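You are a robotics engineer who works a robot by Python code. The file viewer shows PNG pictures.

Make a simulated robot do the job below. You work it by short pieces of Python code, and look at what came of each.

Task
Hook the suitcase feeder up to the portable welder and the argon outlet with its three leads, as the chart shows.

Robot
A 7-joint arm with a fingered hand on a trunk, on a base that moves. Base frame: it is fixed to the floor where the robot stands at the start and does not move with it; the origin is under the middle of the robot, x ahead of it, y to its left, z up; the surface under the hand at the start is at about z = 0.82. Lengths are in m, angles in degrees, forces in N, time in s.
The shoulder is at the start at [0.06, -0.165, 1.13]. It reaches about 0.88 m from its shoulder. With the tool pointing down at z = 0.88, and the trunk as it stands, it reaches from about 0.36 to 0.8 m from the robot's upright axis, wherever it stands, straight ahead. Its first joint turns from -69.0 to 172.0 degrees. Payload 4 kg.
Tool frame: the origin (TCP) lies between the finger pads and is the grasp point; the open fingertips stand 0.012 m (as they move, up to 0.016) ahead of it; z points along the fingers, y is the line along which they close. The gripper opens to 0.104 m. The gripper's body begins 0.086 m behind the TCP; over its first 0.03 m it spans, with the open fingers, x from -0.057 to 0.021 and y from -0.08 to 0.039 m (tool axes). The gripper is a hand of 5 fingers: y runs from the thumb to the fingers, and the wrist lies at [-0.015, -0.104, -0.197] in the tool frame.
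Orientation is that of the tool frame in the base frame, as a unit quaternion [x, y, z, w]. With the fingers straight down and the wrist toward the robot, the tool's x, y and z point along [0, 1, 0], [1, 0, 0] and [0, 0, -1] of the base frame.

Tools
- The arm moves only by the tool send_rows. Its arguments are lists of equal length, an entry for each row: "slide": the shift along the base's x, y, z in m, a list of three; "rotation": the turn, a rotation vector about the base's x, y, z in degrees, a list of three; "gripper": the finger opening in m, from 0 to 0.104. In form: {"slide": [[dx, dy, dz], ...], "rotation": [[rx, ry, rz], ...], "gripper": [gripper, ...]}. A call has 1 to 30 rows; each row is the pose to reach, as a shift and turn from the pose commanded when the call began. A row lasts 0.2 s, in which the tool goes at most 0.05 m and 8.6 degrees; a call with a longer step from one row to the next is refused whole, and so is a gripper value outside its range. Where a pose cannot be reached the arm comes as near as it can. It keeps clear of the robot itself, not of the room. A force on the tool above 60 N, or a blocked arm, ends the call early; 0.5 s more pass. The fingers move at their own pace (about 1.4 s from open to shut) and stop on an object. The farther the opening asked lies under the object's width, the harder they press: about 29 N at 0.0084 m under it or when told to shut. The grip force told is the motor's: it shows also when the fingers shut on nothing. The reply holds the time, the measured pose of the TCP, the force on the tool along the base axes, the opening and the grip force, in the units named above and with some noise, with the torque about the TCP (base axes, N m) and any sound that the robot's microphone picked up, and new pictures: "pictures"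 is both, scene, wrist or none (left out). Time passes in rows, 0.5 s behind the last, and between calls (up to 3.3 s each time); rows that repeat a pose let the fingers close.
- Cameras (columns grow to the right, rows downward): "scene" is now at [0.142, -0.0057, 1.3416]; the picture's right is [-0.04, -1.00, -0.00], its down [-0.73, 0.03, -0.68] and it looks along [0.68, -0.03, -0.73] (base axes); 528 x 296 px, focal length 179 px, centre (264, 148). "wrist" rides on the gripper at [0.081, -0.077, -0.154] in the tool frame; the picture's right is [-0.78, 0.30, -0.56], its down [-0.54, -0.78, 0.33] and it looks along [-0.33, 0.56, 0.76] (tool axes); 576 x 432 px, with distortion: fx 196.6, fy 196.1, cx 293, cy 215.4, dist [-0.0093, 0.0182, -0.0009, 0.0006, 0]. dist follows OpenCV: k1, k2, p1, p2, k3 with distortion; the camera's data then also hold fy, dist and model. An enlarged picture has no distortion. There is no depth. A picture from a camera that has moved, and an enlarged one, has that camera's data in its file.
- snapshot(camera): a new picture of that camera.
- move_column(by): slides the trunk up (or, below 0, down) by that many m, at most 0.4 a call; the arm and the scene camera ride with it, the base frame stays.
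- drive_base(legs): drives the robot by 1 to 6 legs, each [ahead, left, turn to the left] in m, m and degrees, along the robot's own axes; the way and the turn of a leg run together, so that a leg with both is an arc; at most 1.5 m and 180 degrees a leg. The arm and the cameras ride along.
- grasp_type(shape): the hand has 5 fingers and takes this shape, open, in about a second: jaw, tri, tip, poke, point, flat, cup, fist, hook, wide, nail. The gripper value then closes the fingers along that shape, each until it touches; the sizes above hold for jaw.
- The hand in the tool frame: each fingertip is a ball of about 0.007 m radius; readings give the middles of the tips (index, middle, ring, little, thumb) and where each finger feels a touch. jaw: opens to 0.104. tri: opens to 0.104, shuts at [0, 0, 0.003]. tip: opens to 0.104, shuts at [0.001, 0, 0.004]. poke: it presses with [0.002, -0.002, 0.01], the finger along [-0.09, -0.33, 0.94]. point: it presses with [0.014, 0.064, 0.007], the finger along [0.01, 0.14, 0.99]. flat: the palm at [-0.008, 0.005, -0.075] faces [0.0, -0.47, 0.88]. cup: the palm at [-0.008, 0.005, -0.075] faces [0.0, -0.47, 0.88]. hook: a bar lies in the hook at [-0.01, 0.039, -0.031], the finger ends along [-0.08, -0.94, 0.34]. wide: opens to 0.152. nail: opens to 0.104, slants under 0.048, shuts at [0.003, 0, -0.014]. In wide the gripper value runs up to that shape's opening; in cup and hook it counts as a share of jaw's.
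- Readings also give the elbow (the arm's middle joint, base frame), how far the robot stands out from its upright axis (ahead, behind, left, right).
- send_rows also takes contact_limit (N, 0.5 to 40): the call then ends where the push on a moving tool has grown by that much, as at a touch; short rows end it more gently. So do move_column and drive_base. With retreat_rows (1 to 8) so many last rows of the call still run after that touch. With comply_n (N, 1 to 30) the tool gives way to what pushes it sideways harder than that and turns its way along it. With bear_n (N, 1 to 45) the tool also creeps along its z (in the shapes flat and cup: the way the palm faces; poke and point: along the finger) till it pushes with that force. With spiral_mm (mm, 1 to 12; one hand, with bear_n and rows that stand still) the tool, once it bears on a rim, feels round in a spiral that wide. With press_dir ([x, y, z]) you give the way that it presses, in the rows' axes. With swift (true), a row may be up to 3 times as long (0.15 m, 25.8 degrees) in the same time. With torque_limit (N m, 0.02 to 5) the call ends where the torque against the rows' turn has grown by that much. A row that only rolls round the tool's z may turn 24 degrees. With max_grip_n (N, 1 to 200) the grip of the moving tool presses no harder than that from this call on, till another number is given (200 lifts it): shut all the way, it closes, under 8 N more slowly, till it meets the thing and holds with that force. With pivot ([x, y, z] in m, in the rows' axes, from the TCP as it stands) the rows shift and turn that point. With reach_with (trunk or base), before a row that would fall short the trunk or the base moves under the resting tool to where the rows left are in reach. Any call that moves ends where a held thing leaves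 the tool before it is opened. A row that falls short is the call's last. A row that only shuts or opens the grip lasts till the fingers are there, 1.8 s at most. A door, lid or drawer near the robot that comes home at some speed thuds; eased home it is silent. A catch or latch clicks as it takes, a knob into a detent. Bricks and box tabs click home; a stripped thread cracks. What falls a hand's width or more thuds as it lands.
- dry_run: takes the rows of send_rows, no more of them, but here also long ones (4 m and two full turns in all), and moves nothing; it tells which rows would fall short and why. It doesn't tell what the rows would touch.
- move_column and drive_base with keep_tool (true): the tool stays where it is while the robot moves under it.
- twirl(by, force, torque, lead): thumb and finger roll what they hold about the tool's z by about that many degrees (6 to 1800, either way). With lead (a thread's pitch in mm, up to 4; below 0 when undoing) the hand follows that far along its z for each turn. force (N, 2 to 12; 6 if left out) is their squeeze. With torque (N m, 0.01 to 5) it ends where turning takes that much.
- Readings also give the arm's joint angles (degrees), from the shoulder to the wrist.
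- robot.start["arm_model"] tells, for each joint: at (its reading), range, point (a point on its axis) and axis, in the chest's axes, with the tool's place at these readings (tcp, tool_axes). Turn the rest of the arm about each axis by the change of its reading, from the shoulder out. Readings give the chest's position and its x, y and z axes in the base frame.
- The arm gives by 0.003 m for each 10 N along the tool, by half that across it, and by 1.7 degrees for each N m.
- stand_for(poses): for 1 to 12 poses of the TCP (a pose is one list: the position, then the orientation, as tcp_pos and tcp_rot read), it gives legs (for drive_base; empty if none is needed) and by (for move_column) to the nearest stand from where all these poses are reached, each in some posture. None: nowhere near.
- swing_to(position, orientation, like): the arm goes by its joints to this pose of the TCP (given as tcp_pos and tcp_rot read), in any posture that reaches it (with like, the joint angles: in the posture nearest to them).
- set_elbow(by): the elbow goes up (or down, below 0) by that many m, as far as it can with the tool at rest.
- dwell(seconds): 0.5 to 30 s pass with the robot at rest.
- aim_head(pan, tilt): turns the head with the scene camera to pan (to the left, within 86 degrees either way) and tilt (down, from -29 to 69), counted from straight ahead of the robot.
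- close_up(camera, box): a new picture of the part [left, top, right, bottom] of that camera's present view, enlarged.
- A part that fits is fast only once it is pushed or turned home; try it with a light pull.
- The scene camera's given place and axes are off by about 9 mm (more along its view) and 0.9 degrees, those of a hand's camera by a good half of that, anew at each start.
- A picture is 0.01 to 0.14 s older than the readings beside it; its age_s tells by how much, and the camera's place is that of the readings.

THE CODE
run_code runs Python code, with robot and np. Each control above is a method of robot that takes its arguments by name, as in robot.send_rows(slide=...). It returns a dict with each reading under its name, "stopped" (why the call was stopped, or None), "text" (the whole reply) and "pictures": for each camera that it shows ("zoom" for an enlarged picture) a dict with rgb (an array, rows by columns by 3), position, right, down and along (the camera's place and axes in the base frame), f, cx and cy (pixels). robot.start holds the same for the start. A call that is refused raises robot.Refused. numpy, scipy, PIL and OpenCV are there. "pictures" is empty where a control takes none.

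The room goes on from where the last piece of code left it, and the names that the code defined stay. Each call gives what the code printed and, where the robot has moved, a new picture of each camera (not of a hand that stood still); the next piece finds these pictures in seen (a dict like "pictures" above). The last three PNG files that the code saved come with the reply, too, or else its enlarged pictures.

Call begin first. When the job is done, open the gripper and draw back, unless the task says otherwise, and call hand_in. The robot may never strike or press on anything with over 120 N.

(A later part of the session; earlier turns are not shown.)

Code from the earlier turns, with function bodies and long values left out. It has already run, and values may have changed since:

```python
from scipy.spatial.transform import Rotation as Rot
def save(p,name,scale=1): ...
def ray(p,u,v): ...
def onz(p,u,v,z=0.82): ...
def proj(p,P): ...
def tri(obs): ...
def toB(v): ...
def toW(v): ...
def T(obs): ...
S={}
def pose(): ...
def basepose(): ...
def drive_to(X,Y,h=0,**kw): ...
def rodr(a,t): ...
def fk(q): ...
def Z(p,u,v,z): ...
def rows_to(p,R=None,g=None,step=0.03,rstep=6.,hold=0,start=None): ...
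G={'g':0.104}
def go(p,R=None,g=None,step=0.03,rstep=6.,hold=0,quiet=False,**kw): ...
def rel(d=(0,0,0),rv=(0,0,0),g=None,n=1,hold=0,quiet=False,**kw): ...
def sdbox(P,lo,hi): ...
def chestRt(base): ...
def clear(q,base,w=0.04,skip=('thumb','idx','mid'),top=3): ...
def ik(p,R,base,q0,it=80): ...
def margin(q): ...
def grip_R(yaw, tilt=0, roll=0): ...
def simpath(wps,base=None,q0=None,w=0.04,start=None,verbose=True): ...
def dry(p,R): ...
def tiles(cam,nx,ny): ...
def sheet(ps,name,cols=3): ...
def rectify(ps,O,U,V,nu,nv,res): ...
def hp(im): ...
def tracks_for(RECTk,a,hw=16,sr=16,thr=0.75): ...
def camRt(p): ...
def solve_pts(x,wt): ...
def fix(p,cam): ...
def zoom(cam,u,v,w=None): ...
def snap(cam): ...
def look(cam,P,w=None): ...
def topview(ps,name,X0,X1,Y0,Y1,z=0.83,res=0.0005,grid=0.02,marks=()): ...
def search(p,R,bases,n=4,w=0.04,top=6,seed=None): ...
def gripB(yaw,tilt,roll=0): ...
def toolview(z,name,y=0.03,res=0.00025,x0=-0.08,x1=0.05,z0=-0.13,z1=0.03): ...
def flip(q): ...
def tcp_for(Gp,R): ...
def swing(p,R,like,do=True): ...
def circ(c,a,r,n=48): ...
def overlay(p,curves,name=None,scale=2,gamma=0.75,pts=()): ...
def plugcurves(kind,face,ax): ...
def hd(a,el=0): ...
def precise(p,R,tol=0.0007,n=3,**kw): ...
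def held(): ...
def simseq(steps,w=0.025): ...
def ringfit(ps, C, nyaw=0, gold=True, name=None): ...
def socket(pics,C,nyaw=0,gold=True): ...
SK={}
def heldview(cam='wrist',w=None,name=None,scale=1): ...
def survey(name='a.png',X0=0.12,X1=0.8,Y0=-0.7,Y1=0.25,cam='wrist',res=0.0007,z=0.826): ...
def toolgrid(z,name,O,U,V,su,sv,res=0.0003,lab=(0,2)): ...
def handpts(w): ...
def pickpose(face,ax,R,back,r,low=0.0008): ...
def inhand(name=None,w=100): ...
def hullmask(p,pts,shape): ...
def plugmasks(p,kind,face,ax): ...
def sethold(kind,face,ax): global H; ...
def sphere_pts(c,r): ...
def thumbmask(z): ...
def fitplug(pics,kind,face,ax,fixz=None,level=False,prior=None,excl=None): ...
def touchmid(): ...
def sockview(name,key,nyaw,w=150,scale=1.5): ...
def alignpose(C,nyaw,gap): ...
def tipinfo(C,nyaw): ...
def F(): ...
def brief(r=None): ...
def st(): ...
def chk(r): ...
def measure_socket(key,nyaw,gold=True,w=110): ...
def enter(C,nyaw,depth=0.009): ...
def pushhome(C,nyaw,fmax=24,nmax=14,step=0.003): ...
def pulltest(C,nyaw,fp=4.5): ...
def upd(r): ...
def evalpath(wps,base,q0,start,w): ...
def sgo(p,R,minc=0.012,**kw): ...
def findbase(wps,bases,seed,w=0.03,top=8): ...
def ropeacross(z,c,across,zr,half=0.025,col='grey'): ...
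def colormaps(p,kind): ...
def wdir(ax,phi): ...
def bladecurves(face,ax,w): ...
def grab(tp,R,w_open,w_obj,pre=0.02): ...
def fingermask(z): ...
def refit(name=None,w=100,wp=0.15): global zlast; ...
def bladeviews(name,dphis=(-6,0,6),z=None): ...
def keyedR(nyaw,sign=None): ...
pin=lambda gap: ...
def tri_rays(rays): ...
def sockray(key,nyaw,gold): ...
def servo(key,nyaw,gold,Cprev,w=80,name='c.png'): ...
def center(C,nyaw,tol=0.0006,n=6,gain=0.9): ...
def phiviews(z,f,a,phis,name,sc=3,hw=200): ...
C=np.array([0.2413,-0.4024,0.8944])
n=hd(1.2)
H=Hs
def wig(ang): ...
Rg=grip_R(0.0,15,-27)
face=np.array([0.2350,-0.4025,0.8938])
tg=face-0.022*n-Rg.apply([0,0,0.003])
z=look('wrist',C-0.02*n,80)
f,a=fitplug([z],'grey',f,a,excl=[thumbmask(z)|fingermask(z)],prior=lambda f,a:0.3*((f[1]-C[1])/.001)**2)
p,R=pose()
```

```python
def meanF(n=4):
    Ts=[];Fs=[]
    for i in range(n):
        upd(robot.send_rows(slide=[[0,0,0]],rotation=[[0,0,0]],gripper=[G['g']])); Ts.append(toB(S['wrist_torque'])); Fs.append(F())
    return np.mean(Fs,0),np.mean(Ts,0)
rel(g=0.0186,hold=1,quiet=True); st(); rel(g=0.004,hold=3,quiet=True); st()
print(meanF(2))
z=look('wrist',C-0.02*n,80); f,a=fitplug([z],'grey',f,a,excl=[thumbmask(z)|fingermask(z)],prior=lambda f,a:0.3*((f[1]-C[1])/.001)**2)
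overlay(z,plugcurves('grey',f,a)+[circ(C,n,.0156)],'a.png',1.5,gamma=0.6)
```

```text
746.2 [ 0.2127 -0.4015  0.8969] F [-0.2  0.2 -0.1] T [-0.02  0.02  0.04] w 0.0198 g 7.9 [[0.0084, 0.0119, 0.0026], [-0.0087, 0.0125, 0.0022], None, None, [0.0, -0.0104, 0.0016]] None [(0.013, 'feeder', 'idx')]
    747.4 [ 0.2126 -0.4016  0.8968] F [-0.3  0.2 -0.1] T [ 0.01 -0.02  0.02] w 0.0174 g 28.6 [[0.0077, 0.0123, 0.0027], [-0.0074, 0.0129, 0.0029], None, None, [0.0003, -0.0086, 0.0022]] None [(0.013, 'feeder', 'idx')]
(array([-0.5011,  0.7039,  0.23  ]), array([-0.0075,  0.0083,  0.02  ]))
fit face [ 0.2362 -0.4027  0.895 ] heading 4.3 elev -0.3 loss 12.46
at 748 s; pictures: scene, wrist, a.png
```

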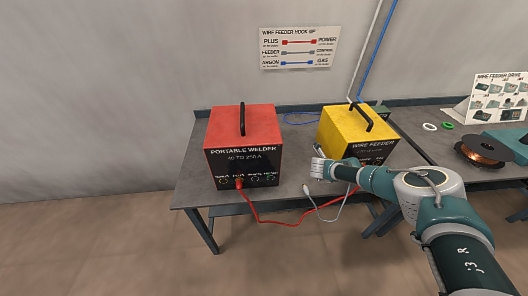

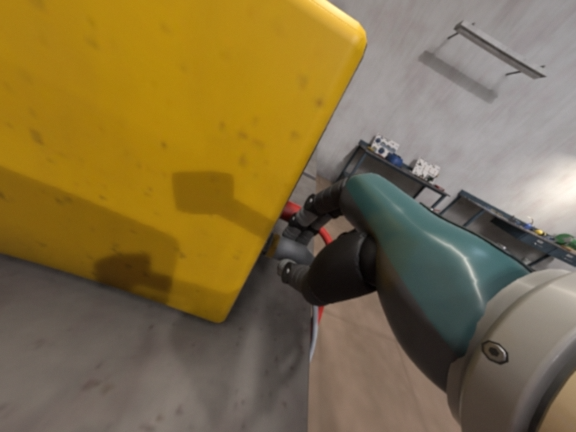

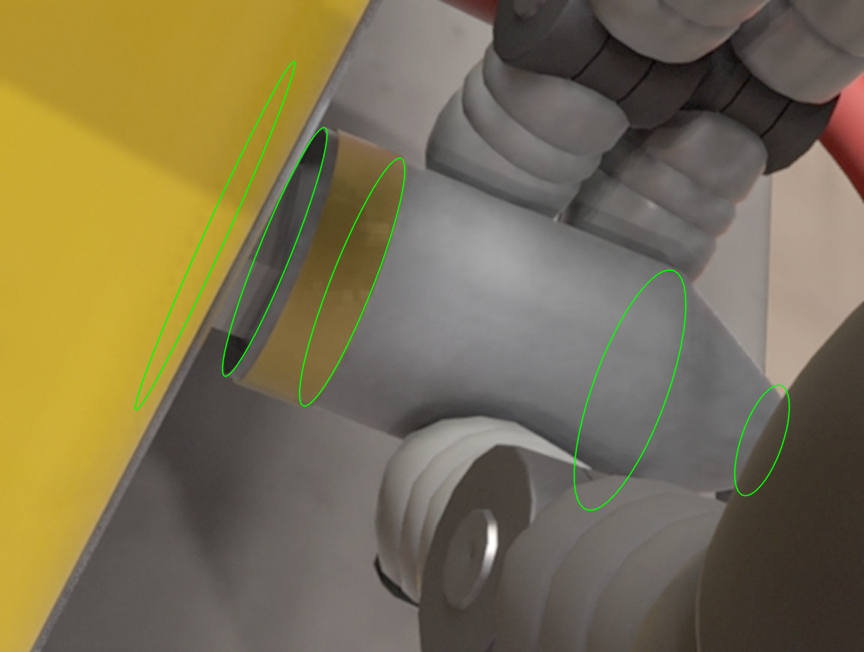

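```python
def piv(P,rv,d=(0,0,0),**kw):
    p=pose()[0]; Q=Rot.from_rotvec(rv,degrees=True); return rel(Q.apply(p-P)+P-p+np.array(d),rv,**kw)
def plugnow(kind,C,name=None,w=80):
    global f,a
    z=look('wrist',C-0.02*n,w); f,a=fitplug([z],kind,f,a,excl=[thumbmask(z)|fingermask(z)],prior=lambda f,a:0.3*((f[1]-C[1])/.001)**2)
    im=overlay(z,plugcurves(kind,f,a)+[circ(C,n,.0156)],name,1,gamma=0.6); return im
piv(C,[0,0,-3.5],n=2,hold=2,quiet=True); st()
ims=[plugnow('grey',C)]; heard=False
for i,yw in enumerate([0,-1,-1.5,2.5,-3.5,3]):
    r=piv(C,[0,0,yw],n*0.0025,n=2,hold=2,quiet=True); st()
    if 'heard' in r['text']: print('   HEARD',r.get('heard')); heard=True
    if i%2==1 or heard: ims.append(plugnow('grey',C))
    if heard or r['stopped'] or F()@n<-20: break
sheet(ims,'a.png',2)
```

```text
749.0 [ 0.2132 -0.3987  0.8953] F [-0.1 -0.2  0.7] T [-0.   -0.03  0.  ] w 0.0171 g 28.4 [[0.0077, 0.0116, 0.0026], [-0.0077, 0.0132, 0.0026], None, None, [0.0007, -0.0091, 0.002]] None [(0.015, 'feeder', 'idx')]
fit face [ 0.2346 -0.4024  0.8923] heading -0.2 elev 0.0 loss 16.20
    749.9 [ 0.2123 -0.3995  0.8952] F [-4.6  0.6  0.6] T [-0.01 -0.02  0.04] w 0.0171 g 29.0 [[0.0071, 0.0125, 0.0034], [-0.0064, 0.0128, 0.0023], None, None, [-0.0008, -0.0095, 0.002]] None [(0.014, 'feeder', 'idx')]
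    750.9 [ 0.2142 -0.4006  0.8967] F [-9.1  1.   1.4] T [-0.01 -0.03  0.  ] w 0.017 g 29.1 [[0.0066, 0.0114, 0.0032], [-0.0072, 0.0126, 0.0022], None, None, [-0.0015, -0.0091, 0.0023]] None [(0.015, 'feeder', 'idx')]
fit face [ 0.2355 -0.4026  0.8932] heading 1.1 elev 0.8 loss 21.38
    751.8 [ 0.2163 -0.399   0.8957] F [-13.1   0.8   1.8] T [-0.02 -0.02  0.02] w 0.017 g 29.1 [[0.0067, 0.0121, 0.0021], [-0.0102, 0.013, 0.0027], None, None, [-0.0023, -0.0084, 0.0017]] None [(0.013, 'feeder', 'idx')]
    753.1 [ 0.2176 -0.4018  0.8955] F [-16.1   0.6   2.4] T [-0.01 -0.05 -0.11] w 0.0169 g 28.7 [[0.0084, 0.0126, 0.0031], [-0.0096, 0.0143, 0.0031], None, None, [-0.0042, -0.008, 0.0025]] None [(0.01, 'feeder', 'idx')]
fit face [ 0.2401 -0.4009  0.8946] heading 10.0 elev -6.8 loss 37.84
    754.2 [ 0.2207 -0.3997  0.8968] F [-11.7  -0.    1.4] T [ 0.02  0.   -0.05] w 0.0171 g 29.3 [[0.0066, 0.012, 0.003], [-0.0112, 0.0146, 0.003], None, None, [-0.0039, -0.009, 0.002]] None [(0.008, 'feeder', 'idx')]
    755.1 [ 0.2205 -0.4003  0.8971] F [-14.3   2.    1.6] T [-0.01 -0.02 -0.11] w 0.017 g 28.8 [[0.0064, 0.0121, 0.0032], [-0.0096, 0.0133, 0.0031], None, None, [-0.0029, -0.0089, 0.0019]] None [(0.007, 'feeder', 'idx')]
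   HEARD snap
fit face [ 0.2413 -0.4015  0.8923] heading 2.9 elev -4.4 loss 59.22
at 755 s; pictures: scene, wrist, a.png
```

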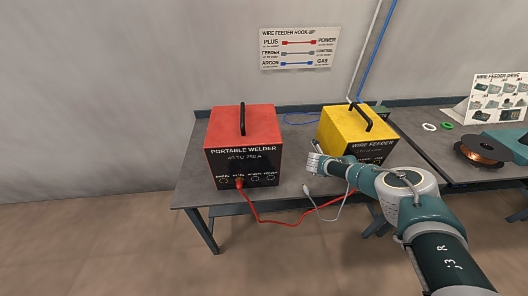

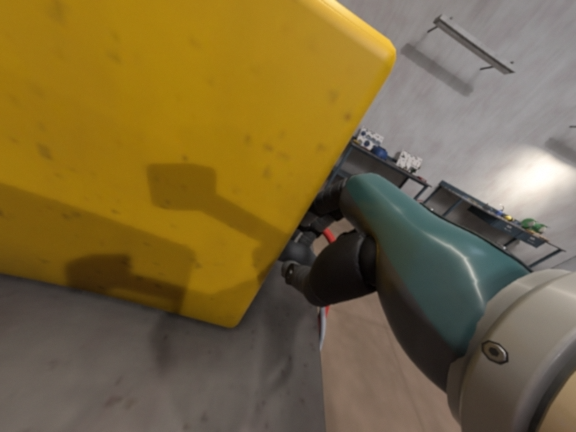

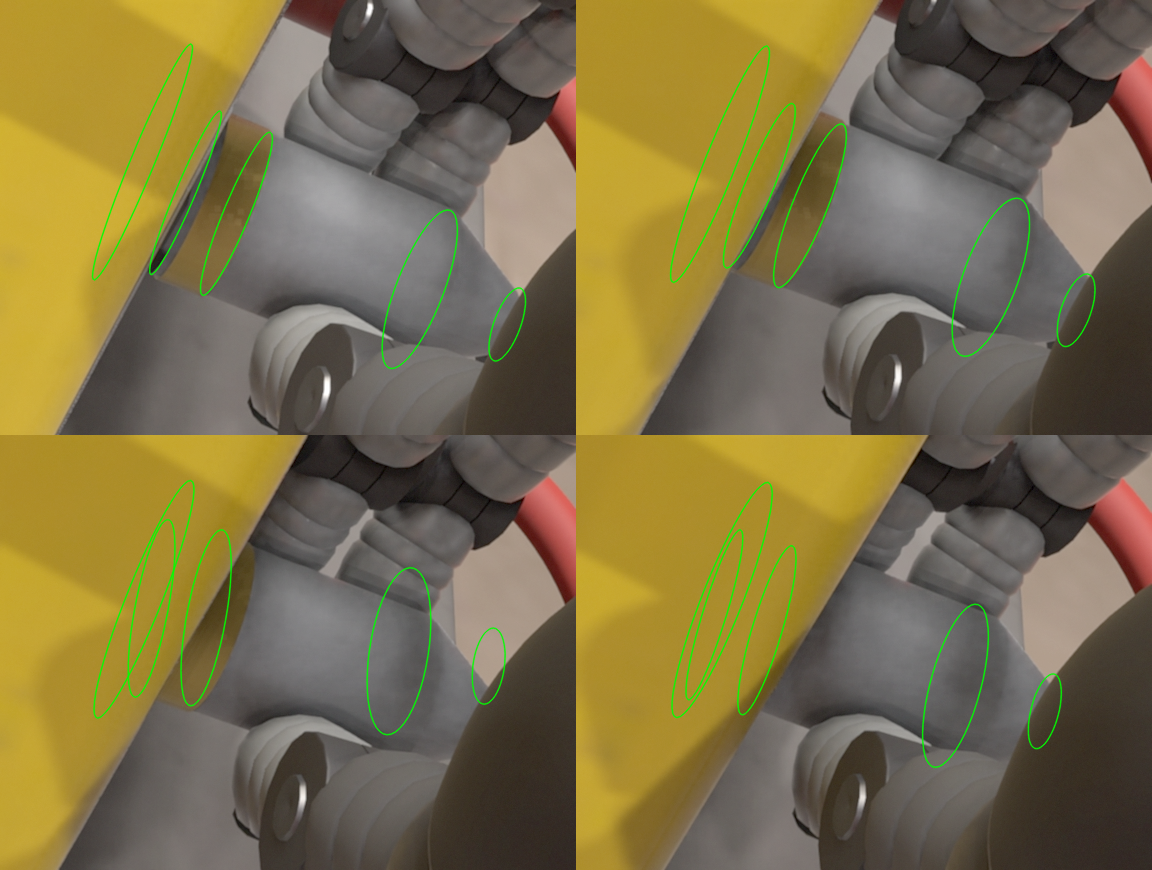

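```python
for i in range(10):
    r=rel(-n*0.003,n=2,hold=2,quiet=True); print(round(F()@n,1),pose()[0],r.get('heard'))
    if F()@n>3.5: break
for i in range(6):
    r=rel(n*0.003,n=2,hold=2,quiet=True); print(round(F()@n,1),pose()[0],r.get('heard'))
    if F()@n<-3: break
rel(g=0.04,hold=1,quiet=True); st()
p,R=pose(); sgo(p-R.apply([0,0,0.03])-n*0.004,R,step=0.008,minc=0.001,contact_limit=4)
p,R=pose(); sgo(p-n*0.022+[0,0.01,0],R,step=0.015,minc=0.003,hold=2); upd(robot.dwell(seconds=0.5))
z=look('wrist',C-0.015*n+[0,-0.02,0],80); save(z,'a.png')
```

```text
-10.6 [ 0.2204 -0.3988  0.8961] None
-4.7 [ 0.2201 -0.3995  0.8963] None
-0.6 [ 0.2176 -0.3992  0.8963] None
5.9 [ 0.2168 -0.3977  0.8959] None
0.5 [ 0.2179 -0.4004  0.896 ] None
-5.3 [ 0.2195 -0.4003  0.8964] None
    763.6 [ 0.2189 -0.4006  0.8963] F [-0.3  0.2  0.2] T [ 0.02  0.02 -0.01] w 0.0413 g 0.1 None None [(0.01, 'feeder', 'idx')]
    765.9 [ 0.2098 -0.3859  0.9207] F [-0.2  0.6  0.1] T [ 0.01 -0.01  0.  ] w 0.0413 g 0.0 None None [(0.016, 'feeder', 'idx')]
    766.8 [ 0.1898 -0.3755  0.92  ] F [-0.6  0.2  0.1] T [-0.01  0.   -0.01] w 0.0413 g 0.1 None None [(0.038, 'feeder', 'idx')]
at 767 s; pictures: scene, wrist, a.png
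```

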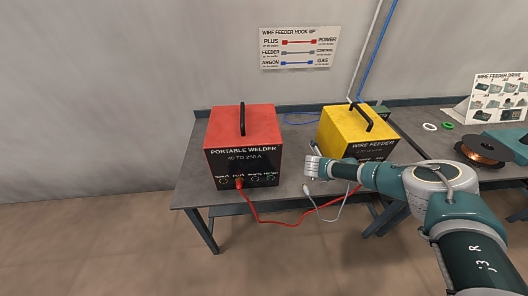

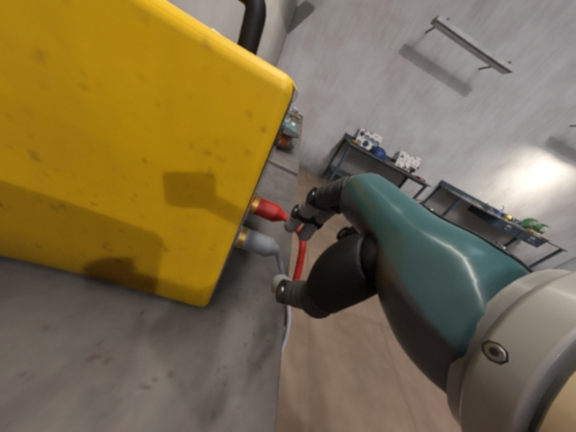

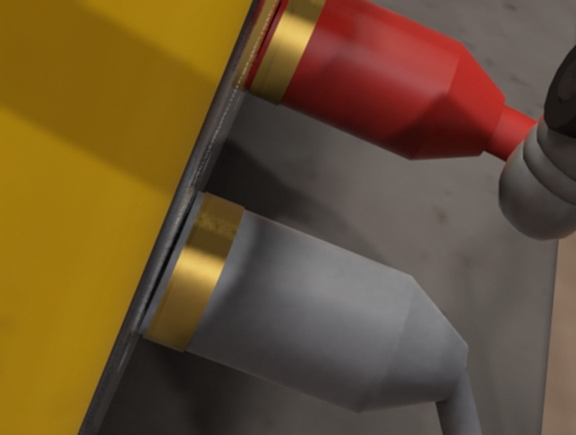

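```python
sgo([0.12,-0.35,0.96],grip_R(0,10,-5),hold=1); upd(robot.dwell(seconds=0.5))
z=look('scene',[0.18,-0.21,0.83],45); save(z,'a.png')
f,a=fitplug([z],'grey',[0.195,-0.20,0.830],hd(10),fixz=0.830,level=True)
z2=look('wrist',f,100); f,a=fitplug([z2],'grey',f,a,fixz=0.830,level=True)
overlay(z2,plugcurves('grey',f,a),'b.png',1.5)
z2=look('wrist',f,70); phiviews(z2,f,a,[0,22,45,67,90,112,135,157],'c.png',sc=2,hw=180)
```

```text
768.8 [ 0.1196 -0.3518  0.9628] F [-0.7  0.2  0.5] T [ 0.04 -0.01  0.  ] w 0.0413 g 0.0 None None [(0.107, 'feeder', 'idx')]
fit face [ 0.1932 -0.2068  0.83  ] heading 5.8 elev 0.0 loss 4.94
fit face [ 0.1932 -0.2063  0.83  ] heading 7.5 elev 0.0 loss 14.06
at 769 s; pictures: scene, wrist, a.png, b.png, c.png
```

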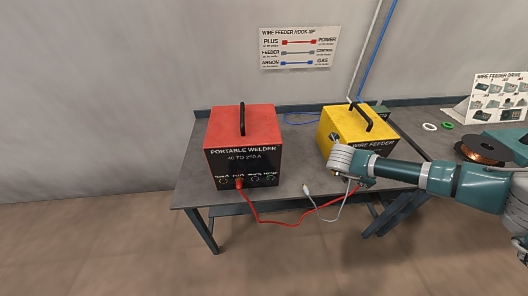

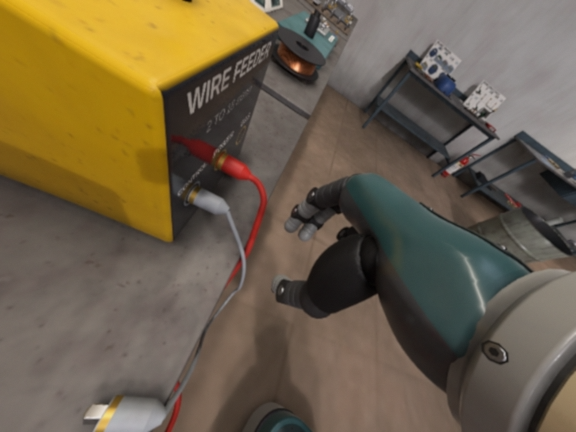

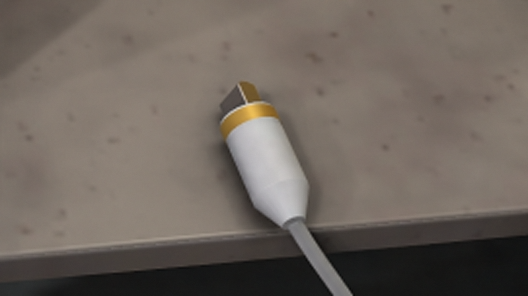

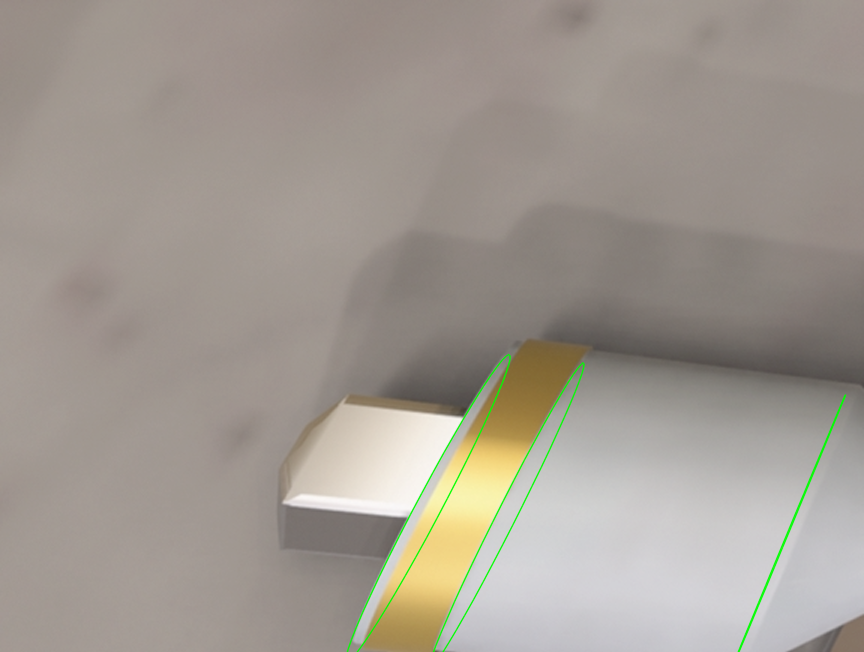

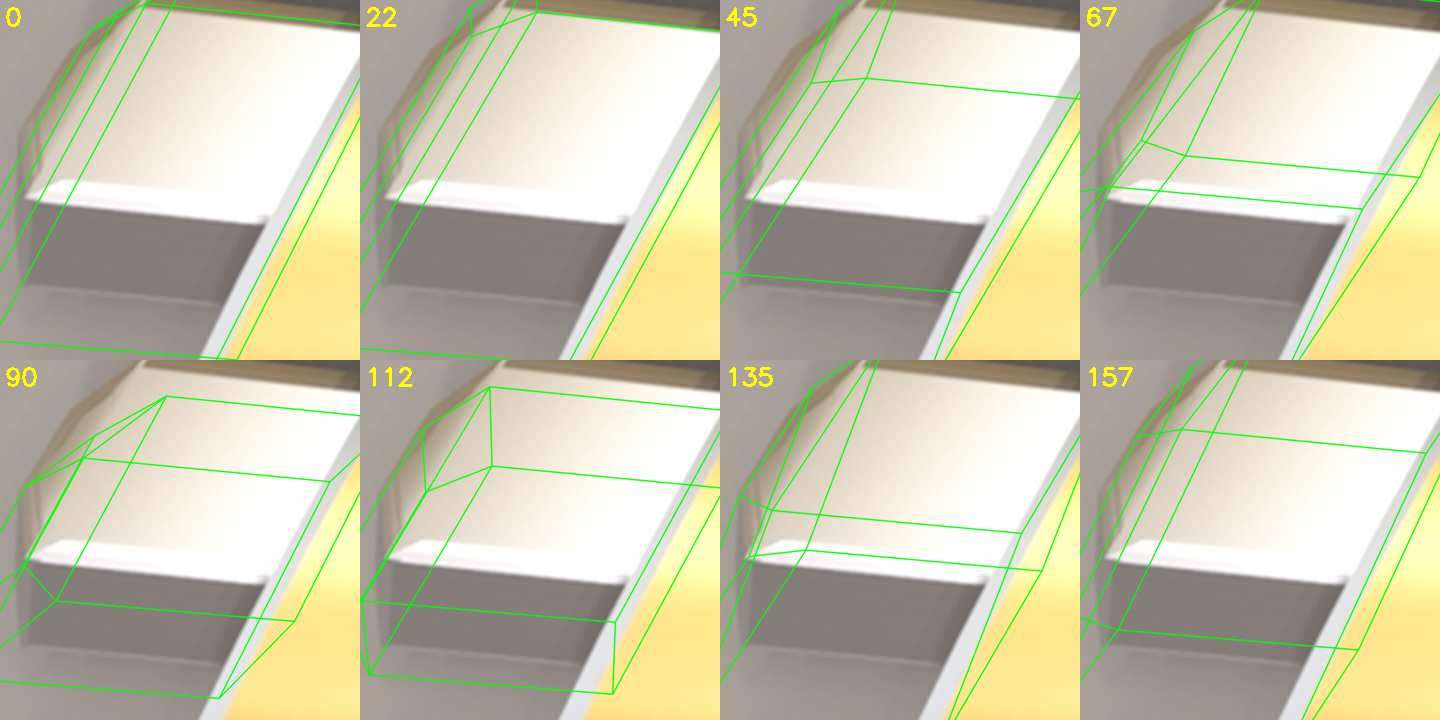

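```python
fG,aG=f,a
Rp=grip_R(7,8,10); tp=pickpose(fG,aG,Rp,0.021,0.0108,0.001)
CF=np.array(SK['FEEDER']); nF=hd(-0.6); Ri=grip_R(-0.6,9,72)
wps=[(tp+[0,0,.05],Rp),(tp,Rp),(tp+[-0.03,0,.07],grip_R(7,8,15)),([0.12,-0.15,0.9],grip_R(0,9,55)),(CF-nF*0.09,Ri),(CF-nF*0.021,Ri)]
bases=[[X,Y,h,z] for X in (-0.45,-0.37,-0.3) for Y in (-0.15,-0.05,0.05) for h in (-20,-5,10) for z in (1.1,1.2,1.3)]
findbase(wps,bases,S['joint angles'],w=0.03,top=10); print(basepose(),S['joint angles'])
```

```text
tip heights [0.0109 0.0085 0.017 ]
26 [-0.45, -0.15, -5, 1.3] (0.004, 'welder', 'idx') [  75.    6. -105.   59. -119.   84.  -37.] [ 60.   9. -79.  51. -89.  51. -57.]
30 [-0.45, -0.15, 10, 1.3] (0.004, 'welder', 'idx') [  77.   28. -106.   74. -117.   85.  -29.] [ 61.  32. -83.  67. -85.  43. -48.]
26 [-0.45, -0.05, -5, 1.2] (0.004, 'welder', 'idx') [  87.   23. -104.   76. -114.   89.  -42.] [ 69.  27. -80.  68. -81.  58. -54.]
35 [-0.45, -0.05, -5, 1.3] (0.004, 'welder', 'idx') [  77.   19. -107.   67. -119.   80.  -41.] [ 61.  21. -81.  56. -80.  52. -66.]
26 [-0.45, -0.05, 10, 1.2] (0.004, 'welder', 'idx') [  88.   45. -106.   88. -114.   89.  -36.] [ 72.  49. -88.  81. -75.  49. -51.]
36 [-0.45, -0.05, 10, 1.3] (0.004, 'welder', 'idx') [  78.   40. -108.   80. -119.   80.  -34.] [ 62.  43. -87.  70. -73.  43. -61.]
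32 [-0.45, 0.05, -20, 1.2] (0.004, 'welder', 'idx') [  86.   12. -104.   63. -114.   82.  -57.] [ 71.  12. -78.  49. -76.  68. -73.]
26 [-0.45, 0.05, -20, 1.3] (0.004, 'welder', 'idx') [  76.    8. -106.   52. -119.   73.  -57.] [ 64.   3. -77.  30. -76.  64. -88.]
32 [-0.45, 0.05, -5, 1.2] (0.004, 'welder', 'idx') [  88.   34. -106.   77. -114.   83.  -50.] [ 72.  36. -84.  66. -70.  60. -67.]
38 [-0.45, 0.05, -5, 1.3] (0.004, 'welder', 'idx') [  78.   30. -108.   68. -119.   74.  -48.] [ 63.  29. -83.  53. -69.  55. -79.]
(np.float64(-0.37012175876302467), np.float64(0.0398492621031479), np.float64(-20.32213261565825), np.float64(1.3019)) [87.9, 34.8, -114.1, 94.5, -131.0, 89.5, -37.9]
at 769 s; pictures: none, as the robot has not moved
```

```python
simseq([('base',[-0.45,-0.05,-20,1.3]),('base',[-0.45,-0.05,-5,1.3]),('go',tp+[-0.03,0,0.09],Rp),('go',tp+[0,0,0.045],Rp)])
r=drive_to(-0.45,-0.05,-5); chk(r)
sgo(tp+[-0.03,0,0.09],Rp,g=0.036); sgo(tp+[0,0,0.045],Rp,hold=1); upd(robot.dwell(seconds=0.5))
z2=look('wrist',fG-0.015*aG,90); f,a=fitplug([z2],'grey',fG,aG,fixz=0.830,level=True,excl=[thumbmask(z2)|fingermask(z2)])
overlay(z2,plugcurves('grey',f,a),'a.png',1.5); phiviews(z2,f,a,[108,116,124,132],'b.png',sc=3,hw=200)
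```

```text
base [ -0.45  -0.05 -20.     1.3 ] tcp [ 0.0405 -0.4376  0.9651] err 0.0000 margin 999 worst (0.108, 'feeder', 'idx') q [  88.   35. -114.   94. -131.   90.  -38.]
base [-0.45 -0.05 -5.    1.3 ] tcp [ 0.1241 -0.2974  0.9651] err 0.0000 margin 999 worst (0.094, 'welder', 'cam') q [  88.   35. -114.   94. -131.   90.  -38.]
[ 0.142  -0.2096  0.9255] err 0.0000 margin 26 worst (0.038, 'welder', 'cam') q [  81.   25. -106.   80. -118.   85.  -36.] [(0.038, 'welder', 'cam'), (0.123, 'bench', 'mid2')]
[ 0.172  -0.2096  0.8805] err 0.0000 margin 33 worst (0.031, 'welder', 'cam') q [  77.   19. -107.   66. -119.   79.  -41.] [(0.031, 'welder', 'cam'), (0.077, 'bench', 'mid2')]
    772.0 [ 0.1268 -0.298   0.9634] F [-0.1 -0.2 -0.2] T [ 0.01  0.03 -0.02] w 0.0413 g 0.1 None None [(0.094, 'welder', 'cam')]
    773.4 [ 0.1405 -0.2109  0.9272] F [0.4 0.5 0.2] T [-0.02  0.02 -0.01] w 0.034 g 0.1 None None [(0.039, 'welder', 'cam')]
    774.5 [ 0.1727 -0.21    0.8787] F [-0.1  0.7  0.2] T [0.01 0.02 0.02] w 0.0343 g 0.1 None None [(0.029, 'welder', 'cam')]
fit face [ 0.1935 -0.2064  0.83  ] heading 6.1 elev 0.0 loss 8.88
at 775 s; pictures: scene, wrist, a.png, b.png
```

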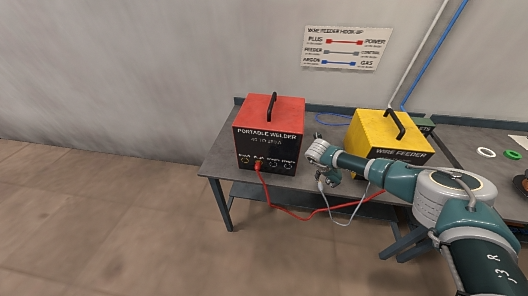

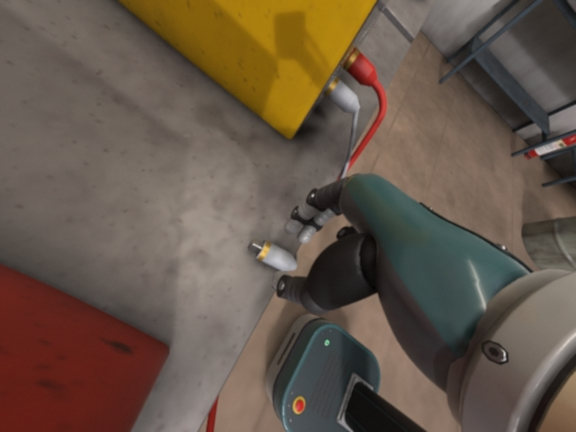

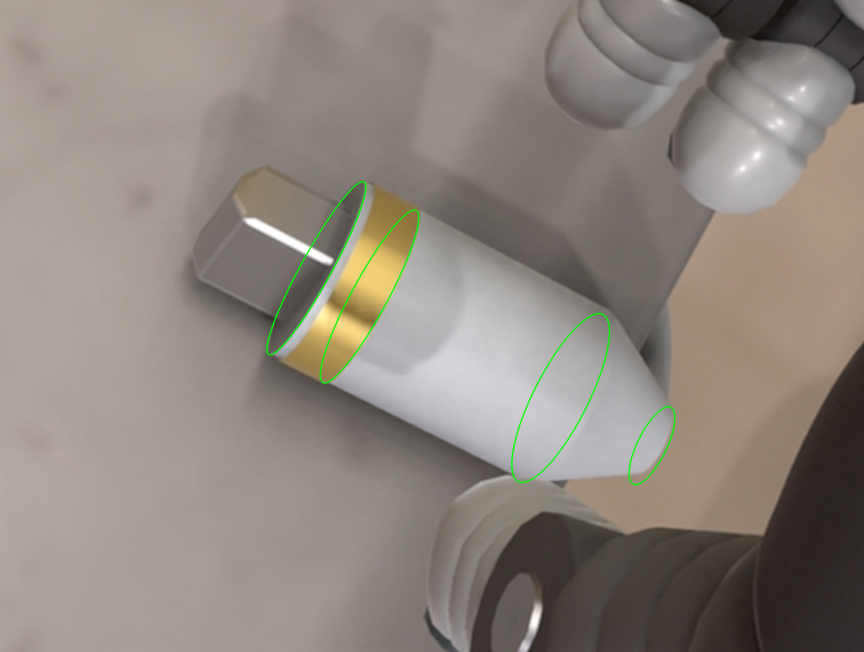

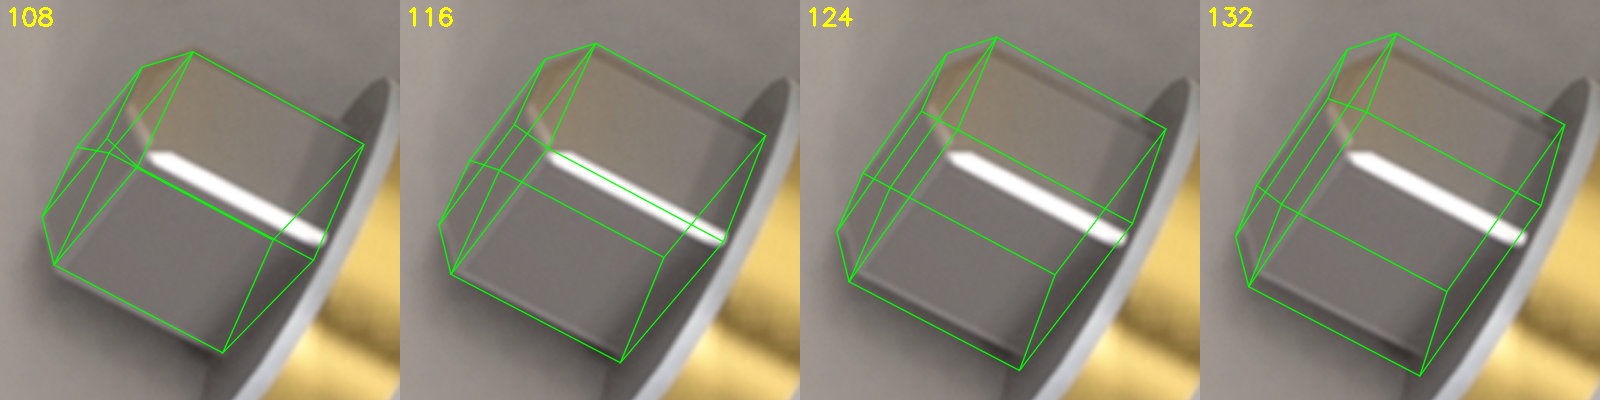

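```python
fG,aG=f,a
hdg=np.degrees(np.arctan2(aG[1],aG[0])); Rp=grip_R(hdg,9,9); tp=pickpose(fG,aG,Rp,0.0215,0.0108,0.0012); print(tp)
grab(tp,Rp,0.034,0.0216)
z2=look('wrist',fG-0.015*aG,90); f,a=fitplug([z2],'grey',fG,aG,fixz=0.830,level=True,excl=[thumbmask(z2)|fingermask(z2)]); save(z2,'c.png')
p,R=pose(); off=R.inv().apply(f-0.021*a-p); print('axis pt in tool',off)
if abs(off[1])<0.005 and abs(off[0])<0.004:
    d=R.apply([0,off[1]*0.7,0]); d[2]=0.0005 if F()[2]>1.2 else 0
    rel(d,hold=1,quiet=True)
    rel(g=0.0186,hold=1,quiet=True); st(); rel(g=0.007,hold=3,quiet=True); st()
    sethold('grey',f,a); H['w']=pose()[1].inv().apply(wdir(a,115))
    rel([0.0,0,0.03],n=4,hold=1,quiet=True); st()
    upd(robot.dwell(seconds=0.5)); refit('a.png',w=80); bladeviews('b.png',(-10,0,10))
```

```text
tip heights [0.0114 0.0087 0.0168]
[ 0.1717 -0.2092  0.8355]
t 778.3 | p [ 0.1715 -0.2093  0.8557] x [0.985 0.081 0.154] z [ 0.138  0.169 -0.976] | q [  74   18 -107   64 -122   78  -38] base [-0.449 -0.05  -4.903  1.302]
  F [0.3 0.4 0.3] T [-0.03  0.01 -0.02] w 0.0338 g 0.2
    782.3 [ 0.1698 -0.2109  0.8355] F [ 0.  -0.   1.5] T [-0.07  0.02  0.02] w 0.0295 g 0.0 [None, [-0.0129, 0.019, 0.0108], None, None, None] None [(0.028, 'welder', 'cam')]
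fit face [ 0.194  -0.2083  0.83  ] heading 5.4 elev 0.0 loss 8.76
axis pt in tool [0.0024 0.0006 0.0059]
    784.2 [ 0.171  -0.2092  0.8349] F [ 0.3 -0.2  1.1] T [-0.   -0.01  0.03] w 0.0205 g 8.7 [[0.0088, 0.0107, 0.0042], [-0.0092, 0.0101, 0.0024], None, None, [-0.0002, -0.0108, 0.0032]] None [(0.028, 'welder', 'cam')]
    785.5 [ 0.1708 -0.2097  0.8354] F [-0.1  0.1  1. ] T [-0.01  0.02  0.01] w 0.0159 g 20.6 [[0.0083, 0.01, 0.0035], [-0.0088, 0.0099, 0.0042], None, None, [0.0, -0.0112, 0.0025]] None [(0.028, 'welder', 'cam')]
    786.9 [ 0.1697 -0.2102  0.8647] F [-0.1 -1.  -0.4] T [-0.01  0.   -0.01] w 0.015 g 28.0 [[0.0084, 0.0103, 0.0039], [-0.0076, 0.0109, 0.004], None, None, [0.0, -0.0104, 0.0031]] None [(0.029, 'welder', 'cam')]
fit face [ 0.1942 -0.2037  0.8614] heading 7.4 elev 2.4 loss 12.13
   in hand [ 0.0242 -0.0034  0.0075] [ 0.9925 -0.0278  0.1193] off touch mid [-0.0002 -0.0024  0.0014]
at 787 s; pictures: scene, wrist, c.png, a.png, b.png
```

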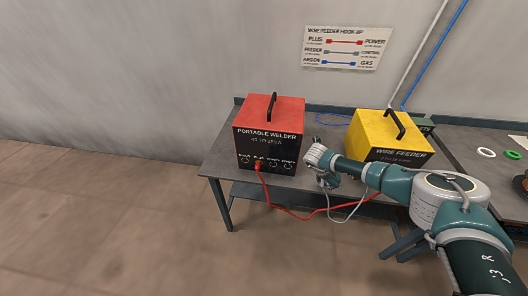

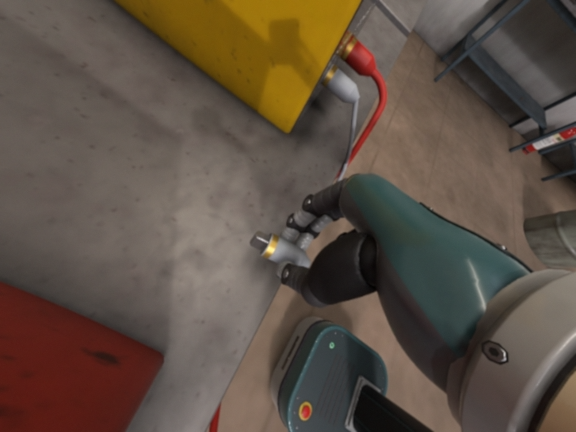

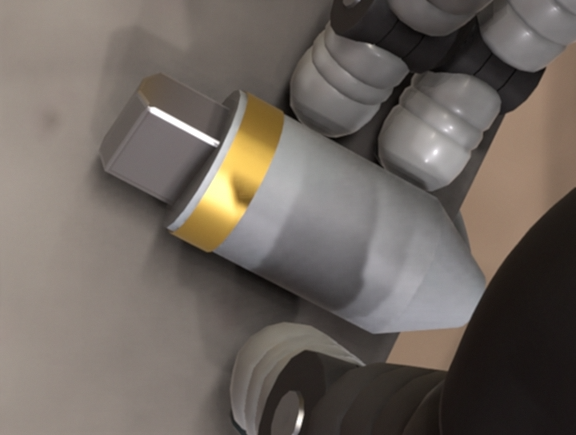

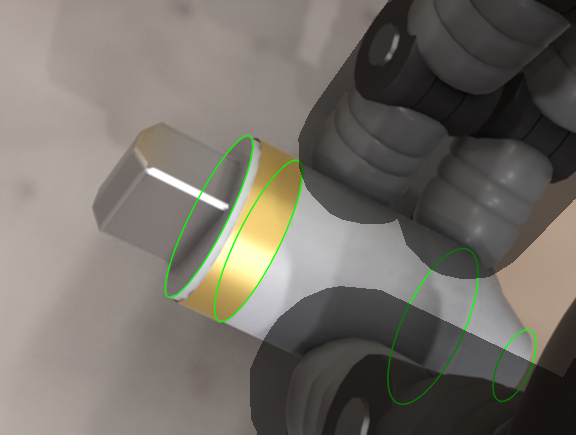

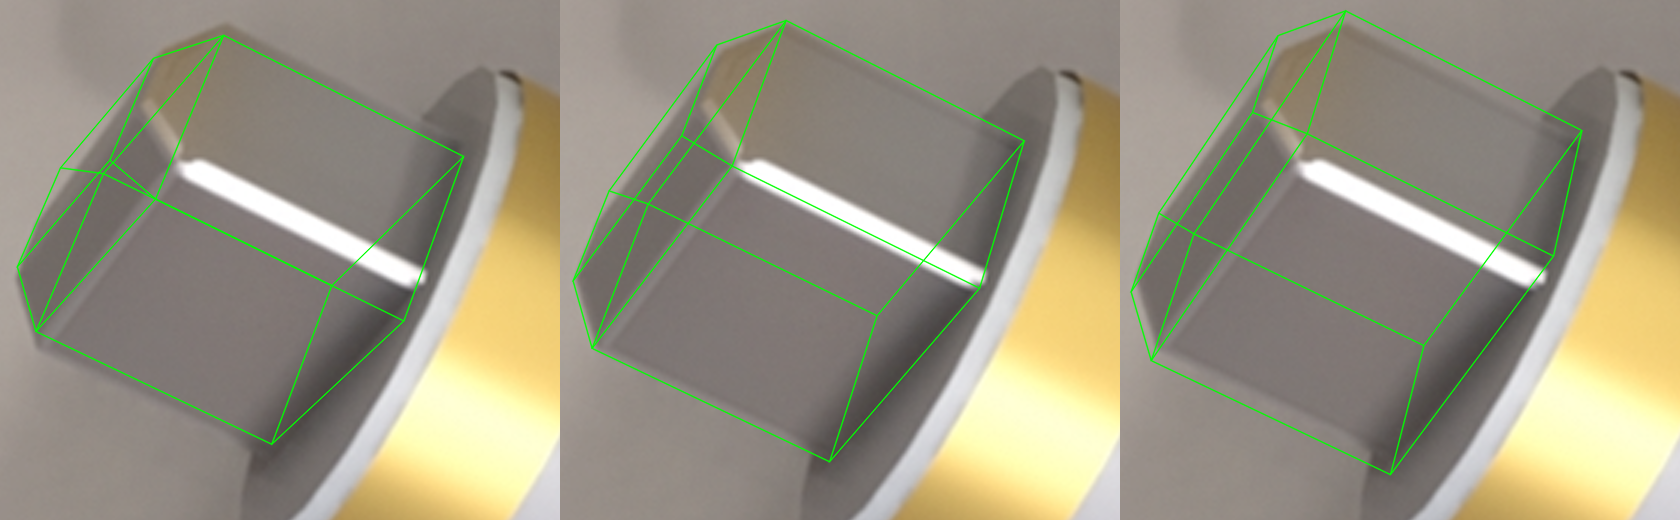

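```python
H['w']=Rot.from_rotvec(H['ax']*np.radians(1)).apply(H['w'])
print(S['fingertips'])
n=hd(-0.6); C=CF.copy()
Rs=[keyedR(-0.6,s) for s in (1,-1)]; Rr=min(Rs,key=lambda R:(R*Ri.inv()).magnitude()); print(np.degrees((Rr*Ri.inv()).magnitude()),Rr.apply([0,0,1]))
sgo([0.14,-0.20,0.90],grip_R(4,9,20))
sgo([0.115,-0.15,0.90],grip_R(0,9,55))
rays=[]
sgo(pin(0.08),Rr,hold=2,contact_limit=5); rays.append(sockray('FEEDER',-0.6,False))
sgo(pin(0.045),Rr,hold=2,contact_limit=4,step=0.015); rays.append(sockray('FEEDER',-0.6,False))
print(tri_rays(rays)); print(S['fingertips'])
C,d=servo('FEEDER',-0.6,False,C,w=130); bladeviews('b.png'); print(C)
```

```text
[[0.0085, 0.0142, 0.0034], [-0.0077, 0.0145, 0.0025], [-0.0252, -0.0041, -0.0657], [-0.0366, -0.0048, -0.0704], [-0.0004, -0.0156, 0.0035]]
2.8213192764646293 [ 0.1292  0.9466 -0.2954]
    788.3 [ 0.1391 -0.2011  0.9009] F [-0.4 -0.8 -0.2] T [-0.02  0.03 -0.03] w 0.0152 g 27.2 [[0.0085, 0.01, 0.0041], [-0.0104, 0.0099, 0.0038], None, None, [0.0001, -0.0113, 0.0031]] None [(0.061, 'welder', 'cam')]
    790.9 [ 0.1155 -0.1489  0.8999] F [-0.2  0.4  0.1] T [-0.01  0.03  0.  ] w 0.0166 g 20.6 [[0.0091, 0.0102, 0.0041], [-0.0085, 0.0101, 0.0038], None, None, [0.0012, -0.0114, 0.0029]] None [(0.074, 'bench', 'idx2')]
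    795.2 [ 0.0925 -0.0568  0.8914] F [-0.2  0.1 -0.7] T [-0.    0.02  0.02] w 0.0165 g 20.6 [[0.0075, 0.0107, 0.0041], [-0.0093, 0.0105, 0.004], None, None, [0.0007, -0.0111, 0.0031]] None [(0.067, 'bench', 'idx2')]
ring FEEDER score 0.83 r 0.016 on plane [ 0.   3.  -0.6] nearest on ray [-0.8  1.1  1. ]
    797.7 [ 0.1242 -0.0597  0.8912] F [ 0.2 -0.2 -0.7] T [-0.03  0.    0.03] w 0.0165 g 20.0 [[0.0078, 0.01, 0.0036], [-0.0092, 0.0097, 0.0039], None, None, [0.0015, -0.0109, 0.0029]] None [(0.047, 'bench', 'idx2')]
ring FEEDER score 0.85 r 0.0152 on plane [-0.  -1.6  1.8] nearest on ray [0.3 0.2 0.3]
(array([ 0.2106, -0.0491,  0.8903]), [np.float64(0.0005110607741090308), np.float64(0.0005110607741090792)])
[[0.0082, 0.0155, 0.0035], [-0.0089, 0.0149, 0.0032], [-0.0252, -0.0041, -0.0657], [-0.0366, -0.0048, -0.0704], [0.0005, -0.0153, 0.003]]
fit face [ 0.1504 -0.0548  0.8884] heading 1.1 elev -4.7 loss 23.22
   in hand [0.0252 0.0004 0.0094] [0.9845 0.0411 0.1707] off touch mid [-0.0002 -0.0005  0.001 ]
ring FEEDER score 0.84 r 0.0152 on plane [-0.  -1.4  1.6] nearest on ray [0.3 0.2 0.3]
tip-socket (along, left, up) [-0.0463 -0.0006 -0.0066]
   tip rel socket (in,left,up) mm [-46.3  -0.6  -6.6]
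[ 0.2096 -0.0544  0.8939]
at 799 s; pictures: scene, wrist, c.png, b.png
```

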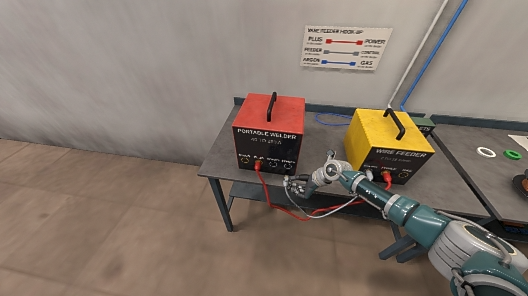

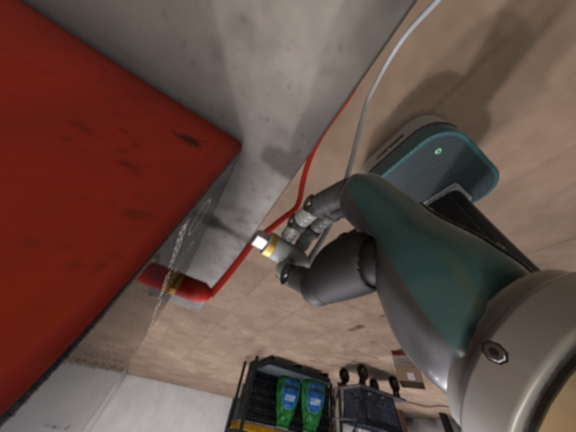

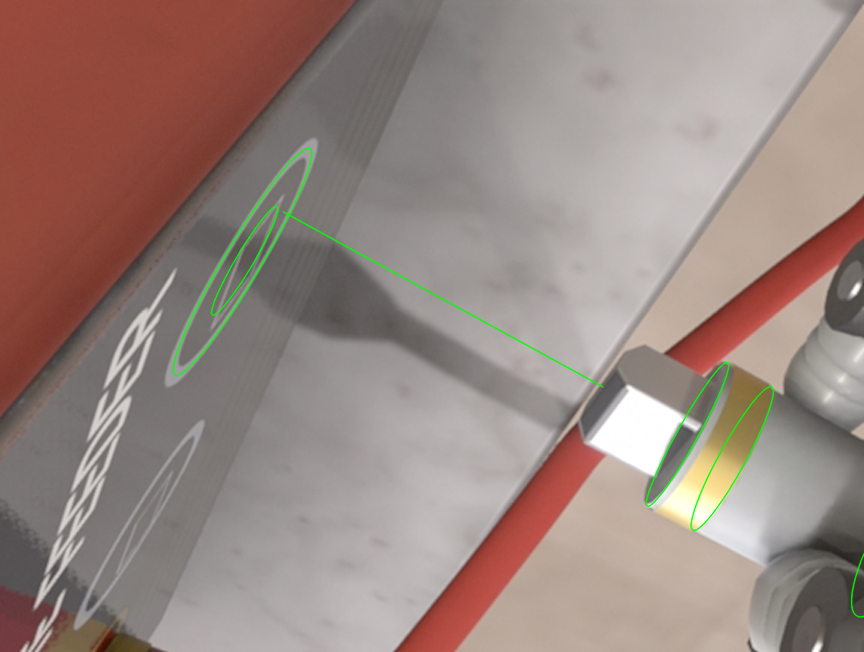

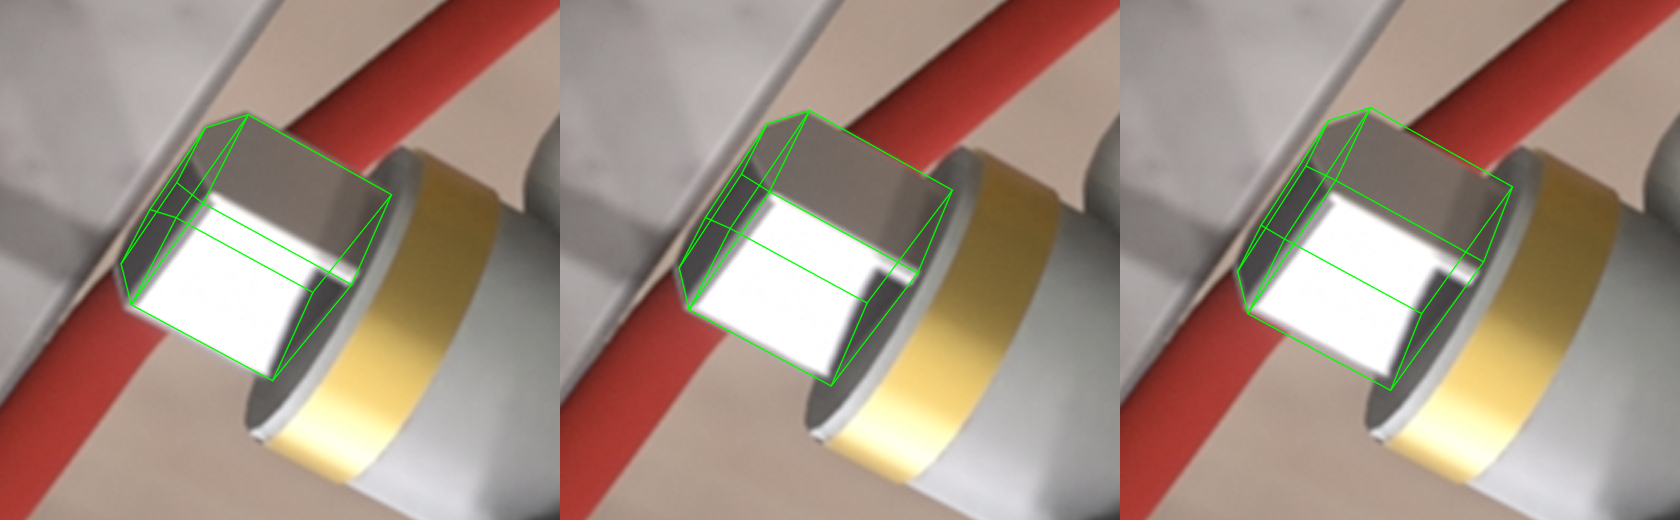

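```python
H['w']=Rot.from_rotvec(H['ax']*np.radians(-1.5)).apply(H['w'])
Rs=[keyedR(-0.6,s) for s in (1,-1)]; Rr=min(Rs,key=lambda R:(R*Ri.inv()).magnitude())
C=np.array([0.2094,-0.0540,0.8940])
precise(pin(0.036),Rr,tol=0.0012,n=2,contact_limit=4)
C,d=servo('FEEDER',-0.6,False,C,w=110); print(C)
Rs=[keyedR(-0.6,s) for s in (1,-1)]; Rr=min(Rs,key=lambda R:(R*Ri.inv()).magnitude())
precise(pin(0.006),Rr,tol=0.001,n=3,contact_limit=4,step=0.012)
upd(robot.dwell(seconds=0.5)); refit('a.png',w=80); tipinfo(C,-0.6); print(S['fingertips'])
```

```text
t 800.4 | p [ 0.134  -0.0584  0.8949] x [ 0.983 -0.164  0.087] z [ 0.181  0.95  -0.254] | q [ 57  31 -81  75 -86  45 -58] base [-0.45  -0.051 -4.91   1.302]
  F [ 0.2 -0.3  0.3] T [-0.01  0.    0.  ] w 0.0159 g 20.3
  >> touch: [[0.008, 0.0102, 0.0035], [-0.0084, 0.0105, 0.0036], -, -, [0.0002, -0.0113, 0.0042]]
fit face [ 0.1609 -0.0531  0.8955] heading -0.6 elev 1.6 loss 29.23
   in hand [ 0.0254 -0.0009  0.0096] [0.9864 0.0178 0.1634] off touch mid [-0.0002 -0.0014  0.0014]
ring FEEDER score 0.84 r 0.0148 on plane [-0.  -3.6  4.6] nearest on ray [0.8 0.7 1. ]
tip-socket (along, left, up) [-0.0363  0.0001  0.0014]
   tip rel socket (in,left,up) mm [-36.3   0.1   1.4]
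[ 0.2102 -0.0537  0.8945]
t 803.8 | p [ 0.1643 -0.059   0.8952] x [ 0.984 -0.166  0.062] z [ 0.176  0.947 -0.268] | q [ 58  27 -80  66 -83  49 -62] base [-0.45  -0.051 -4.91   1.301]
  F [0.7 0.5 0.5] T [-0.03  0.03 -0.01] w 0.016 g 19.9
  >> touch: [[0.0077, 0.0104, 0.0043], [-0.0087, 0.0104, 0.0034], -, -, [0.0001, -0.0111, 0.0043]]
fit face [ 0.1879 -0.0549  0.8967] heading -2.9 elev 2.8 loss 41.04
   in hand [ 0.0225 -0.0025  0.0075] [ 0.993  -0.021   0.1159] off touch mid [-0.0001 -0.0017  0.0008]
   tip rel socket (in,left,up) mm [-9.3 -1.9  2.9]
[[0.0082, 0.0155, 0.0035], [-0.0078, 0.0147, 0.003], [-0.0252, -0.0041, -0.0657], [-0.0366, -0.0048, -0.0704], [0.0002, -0.0151, 0.0033]]
at 804 s; pictures: scene, wrist, c.png, a.png
```

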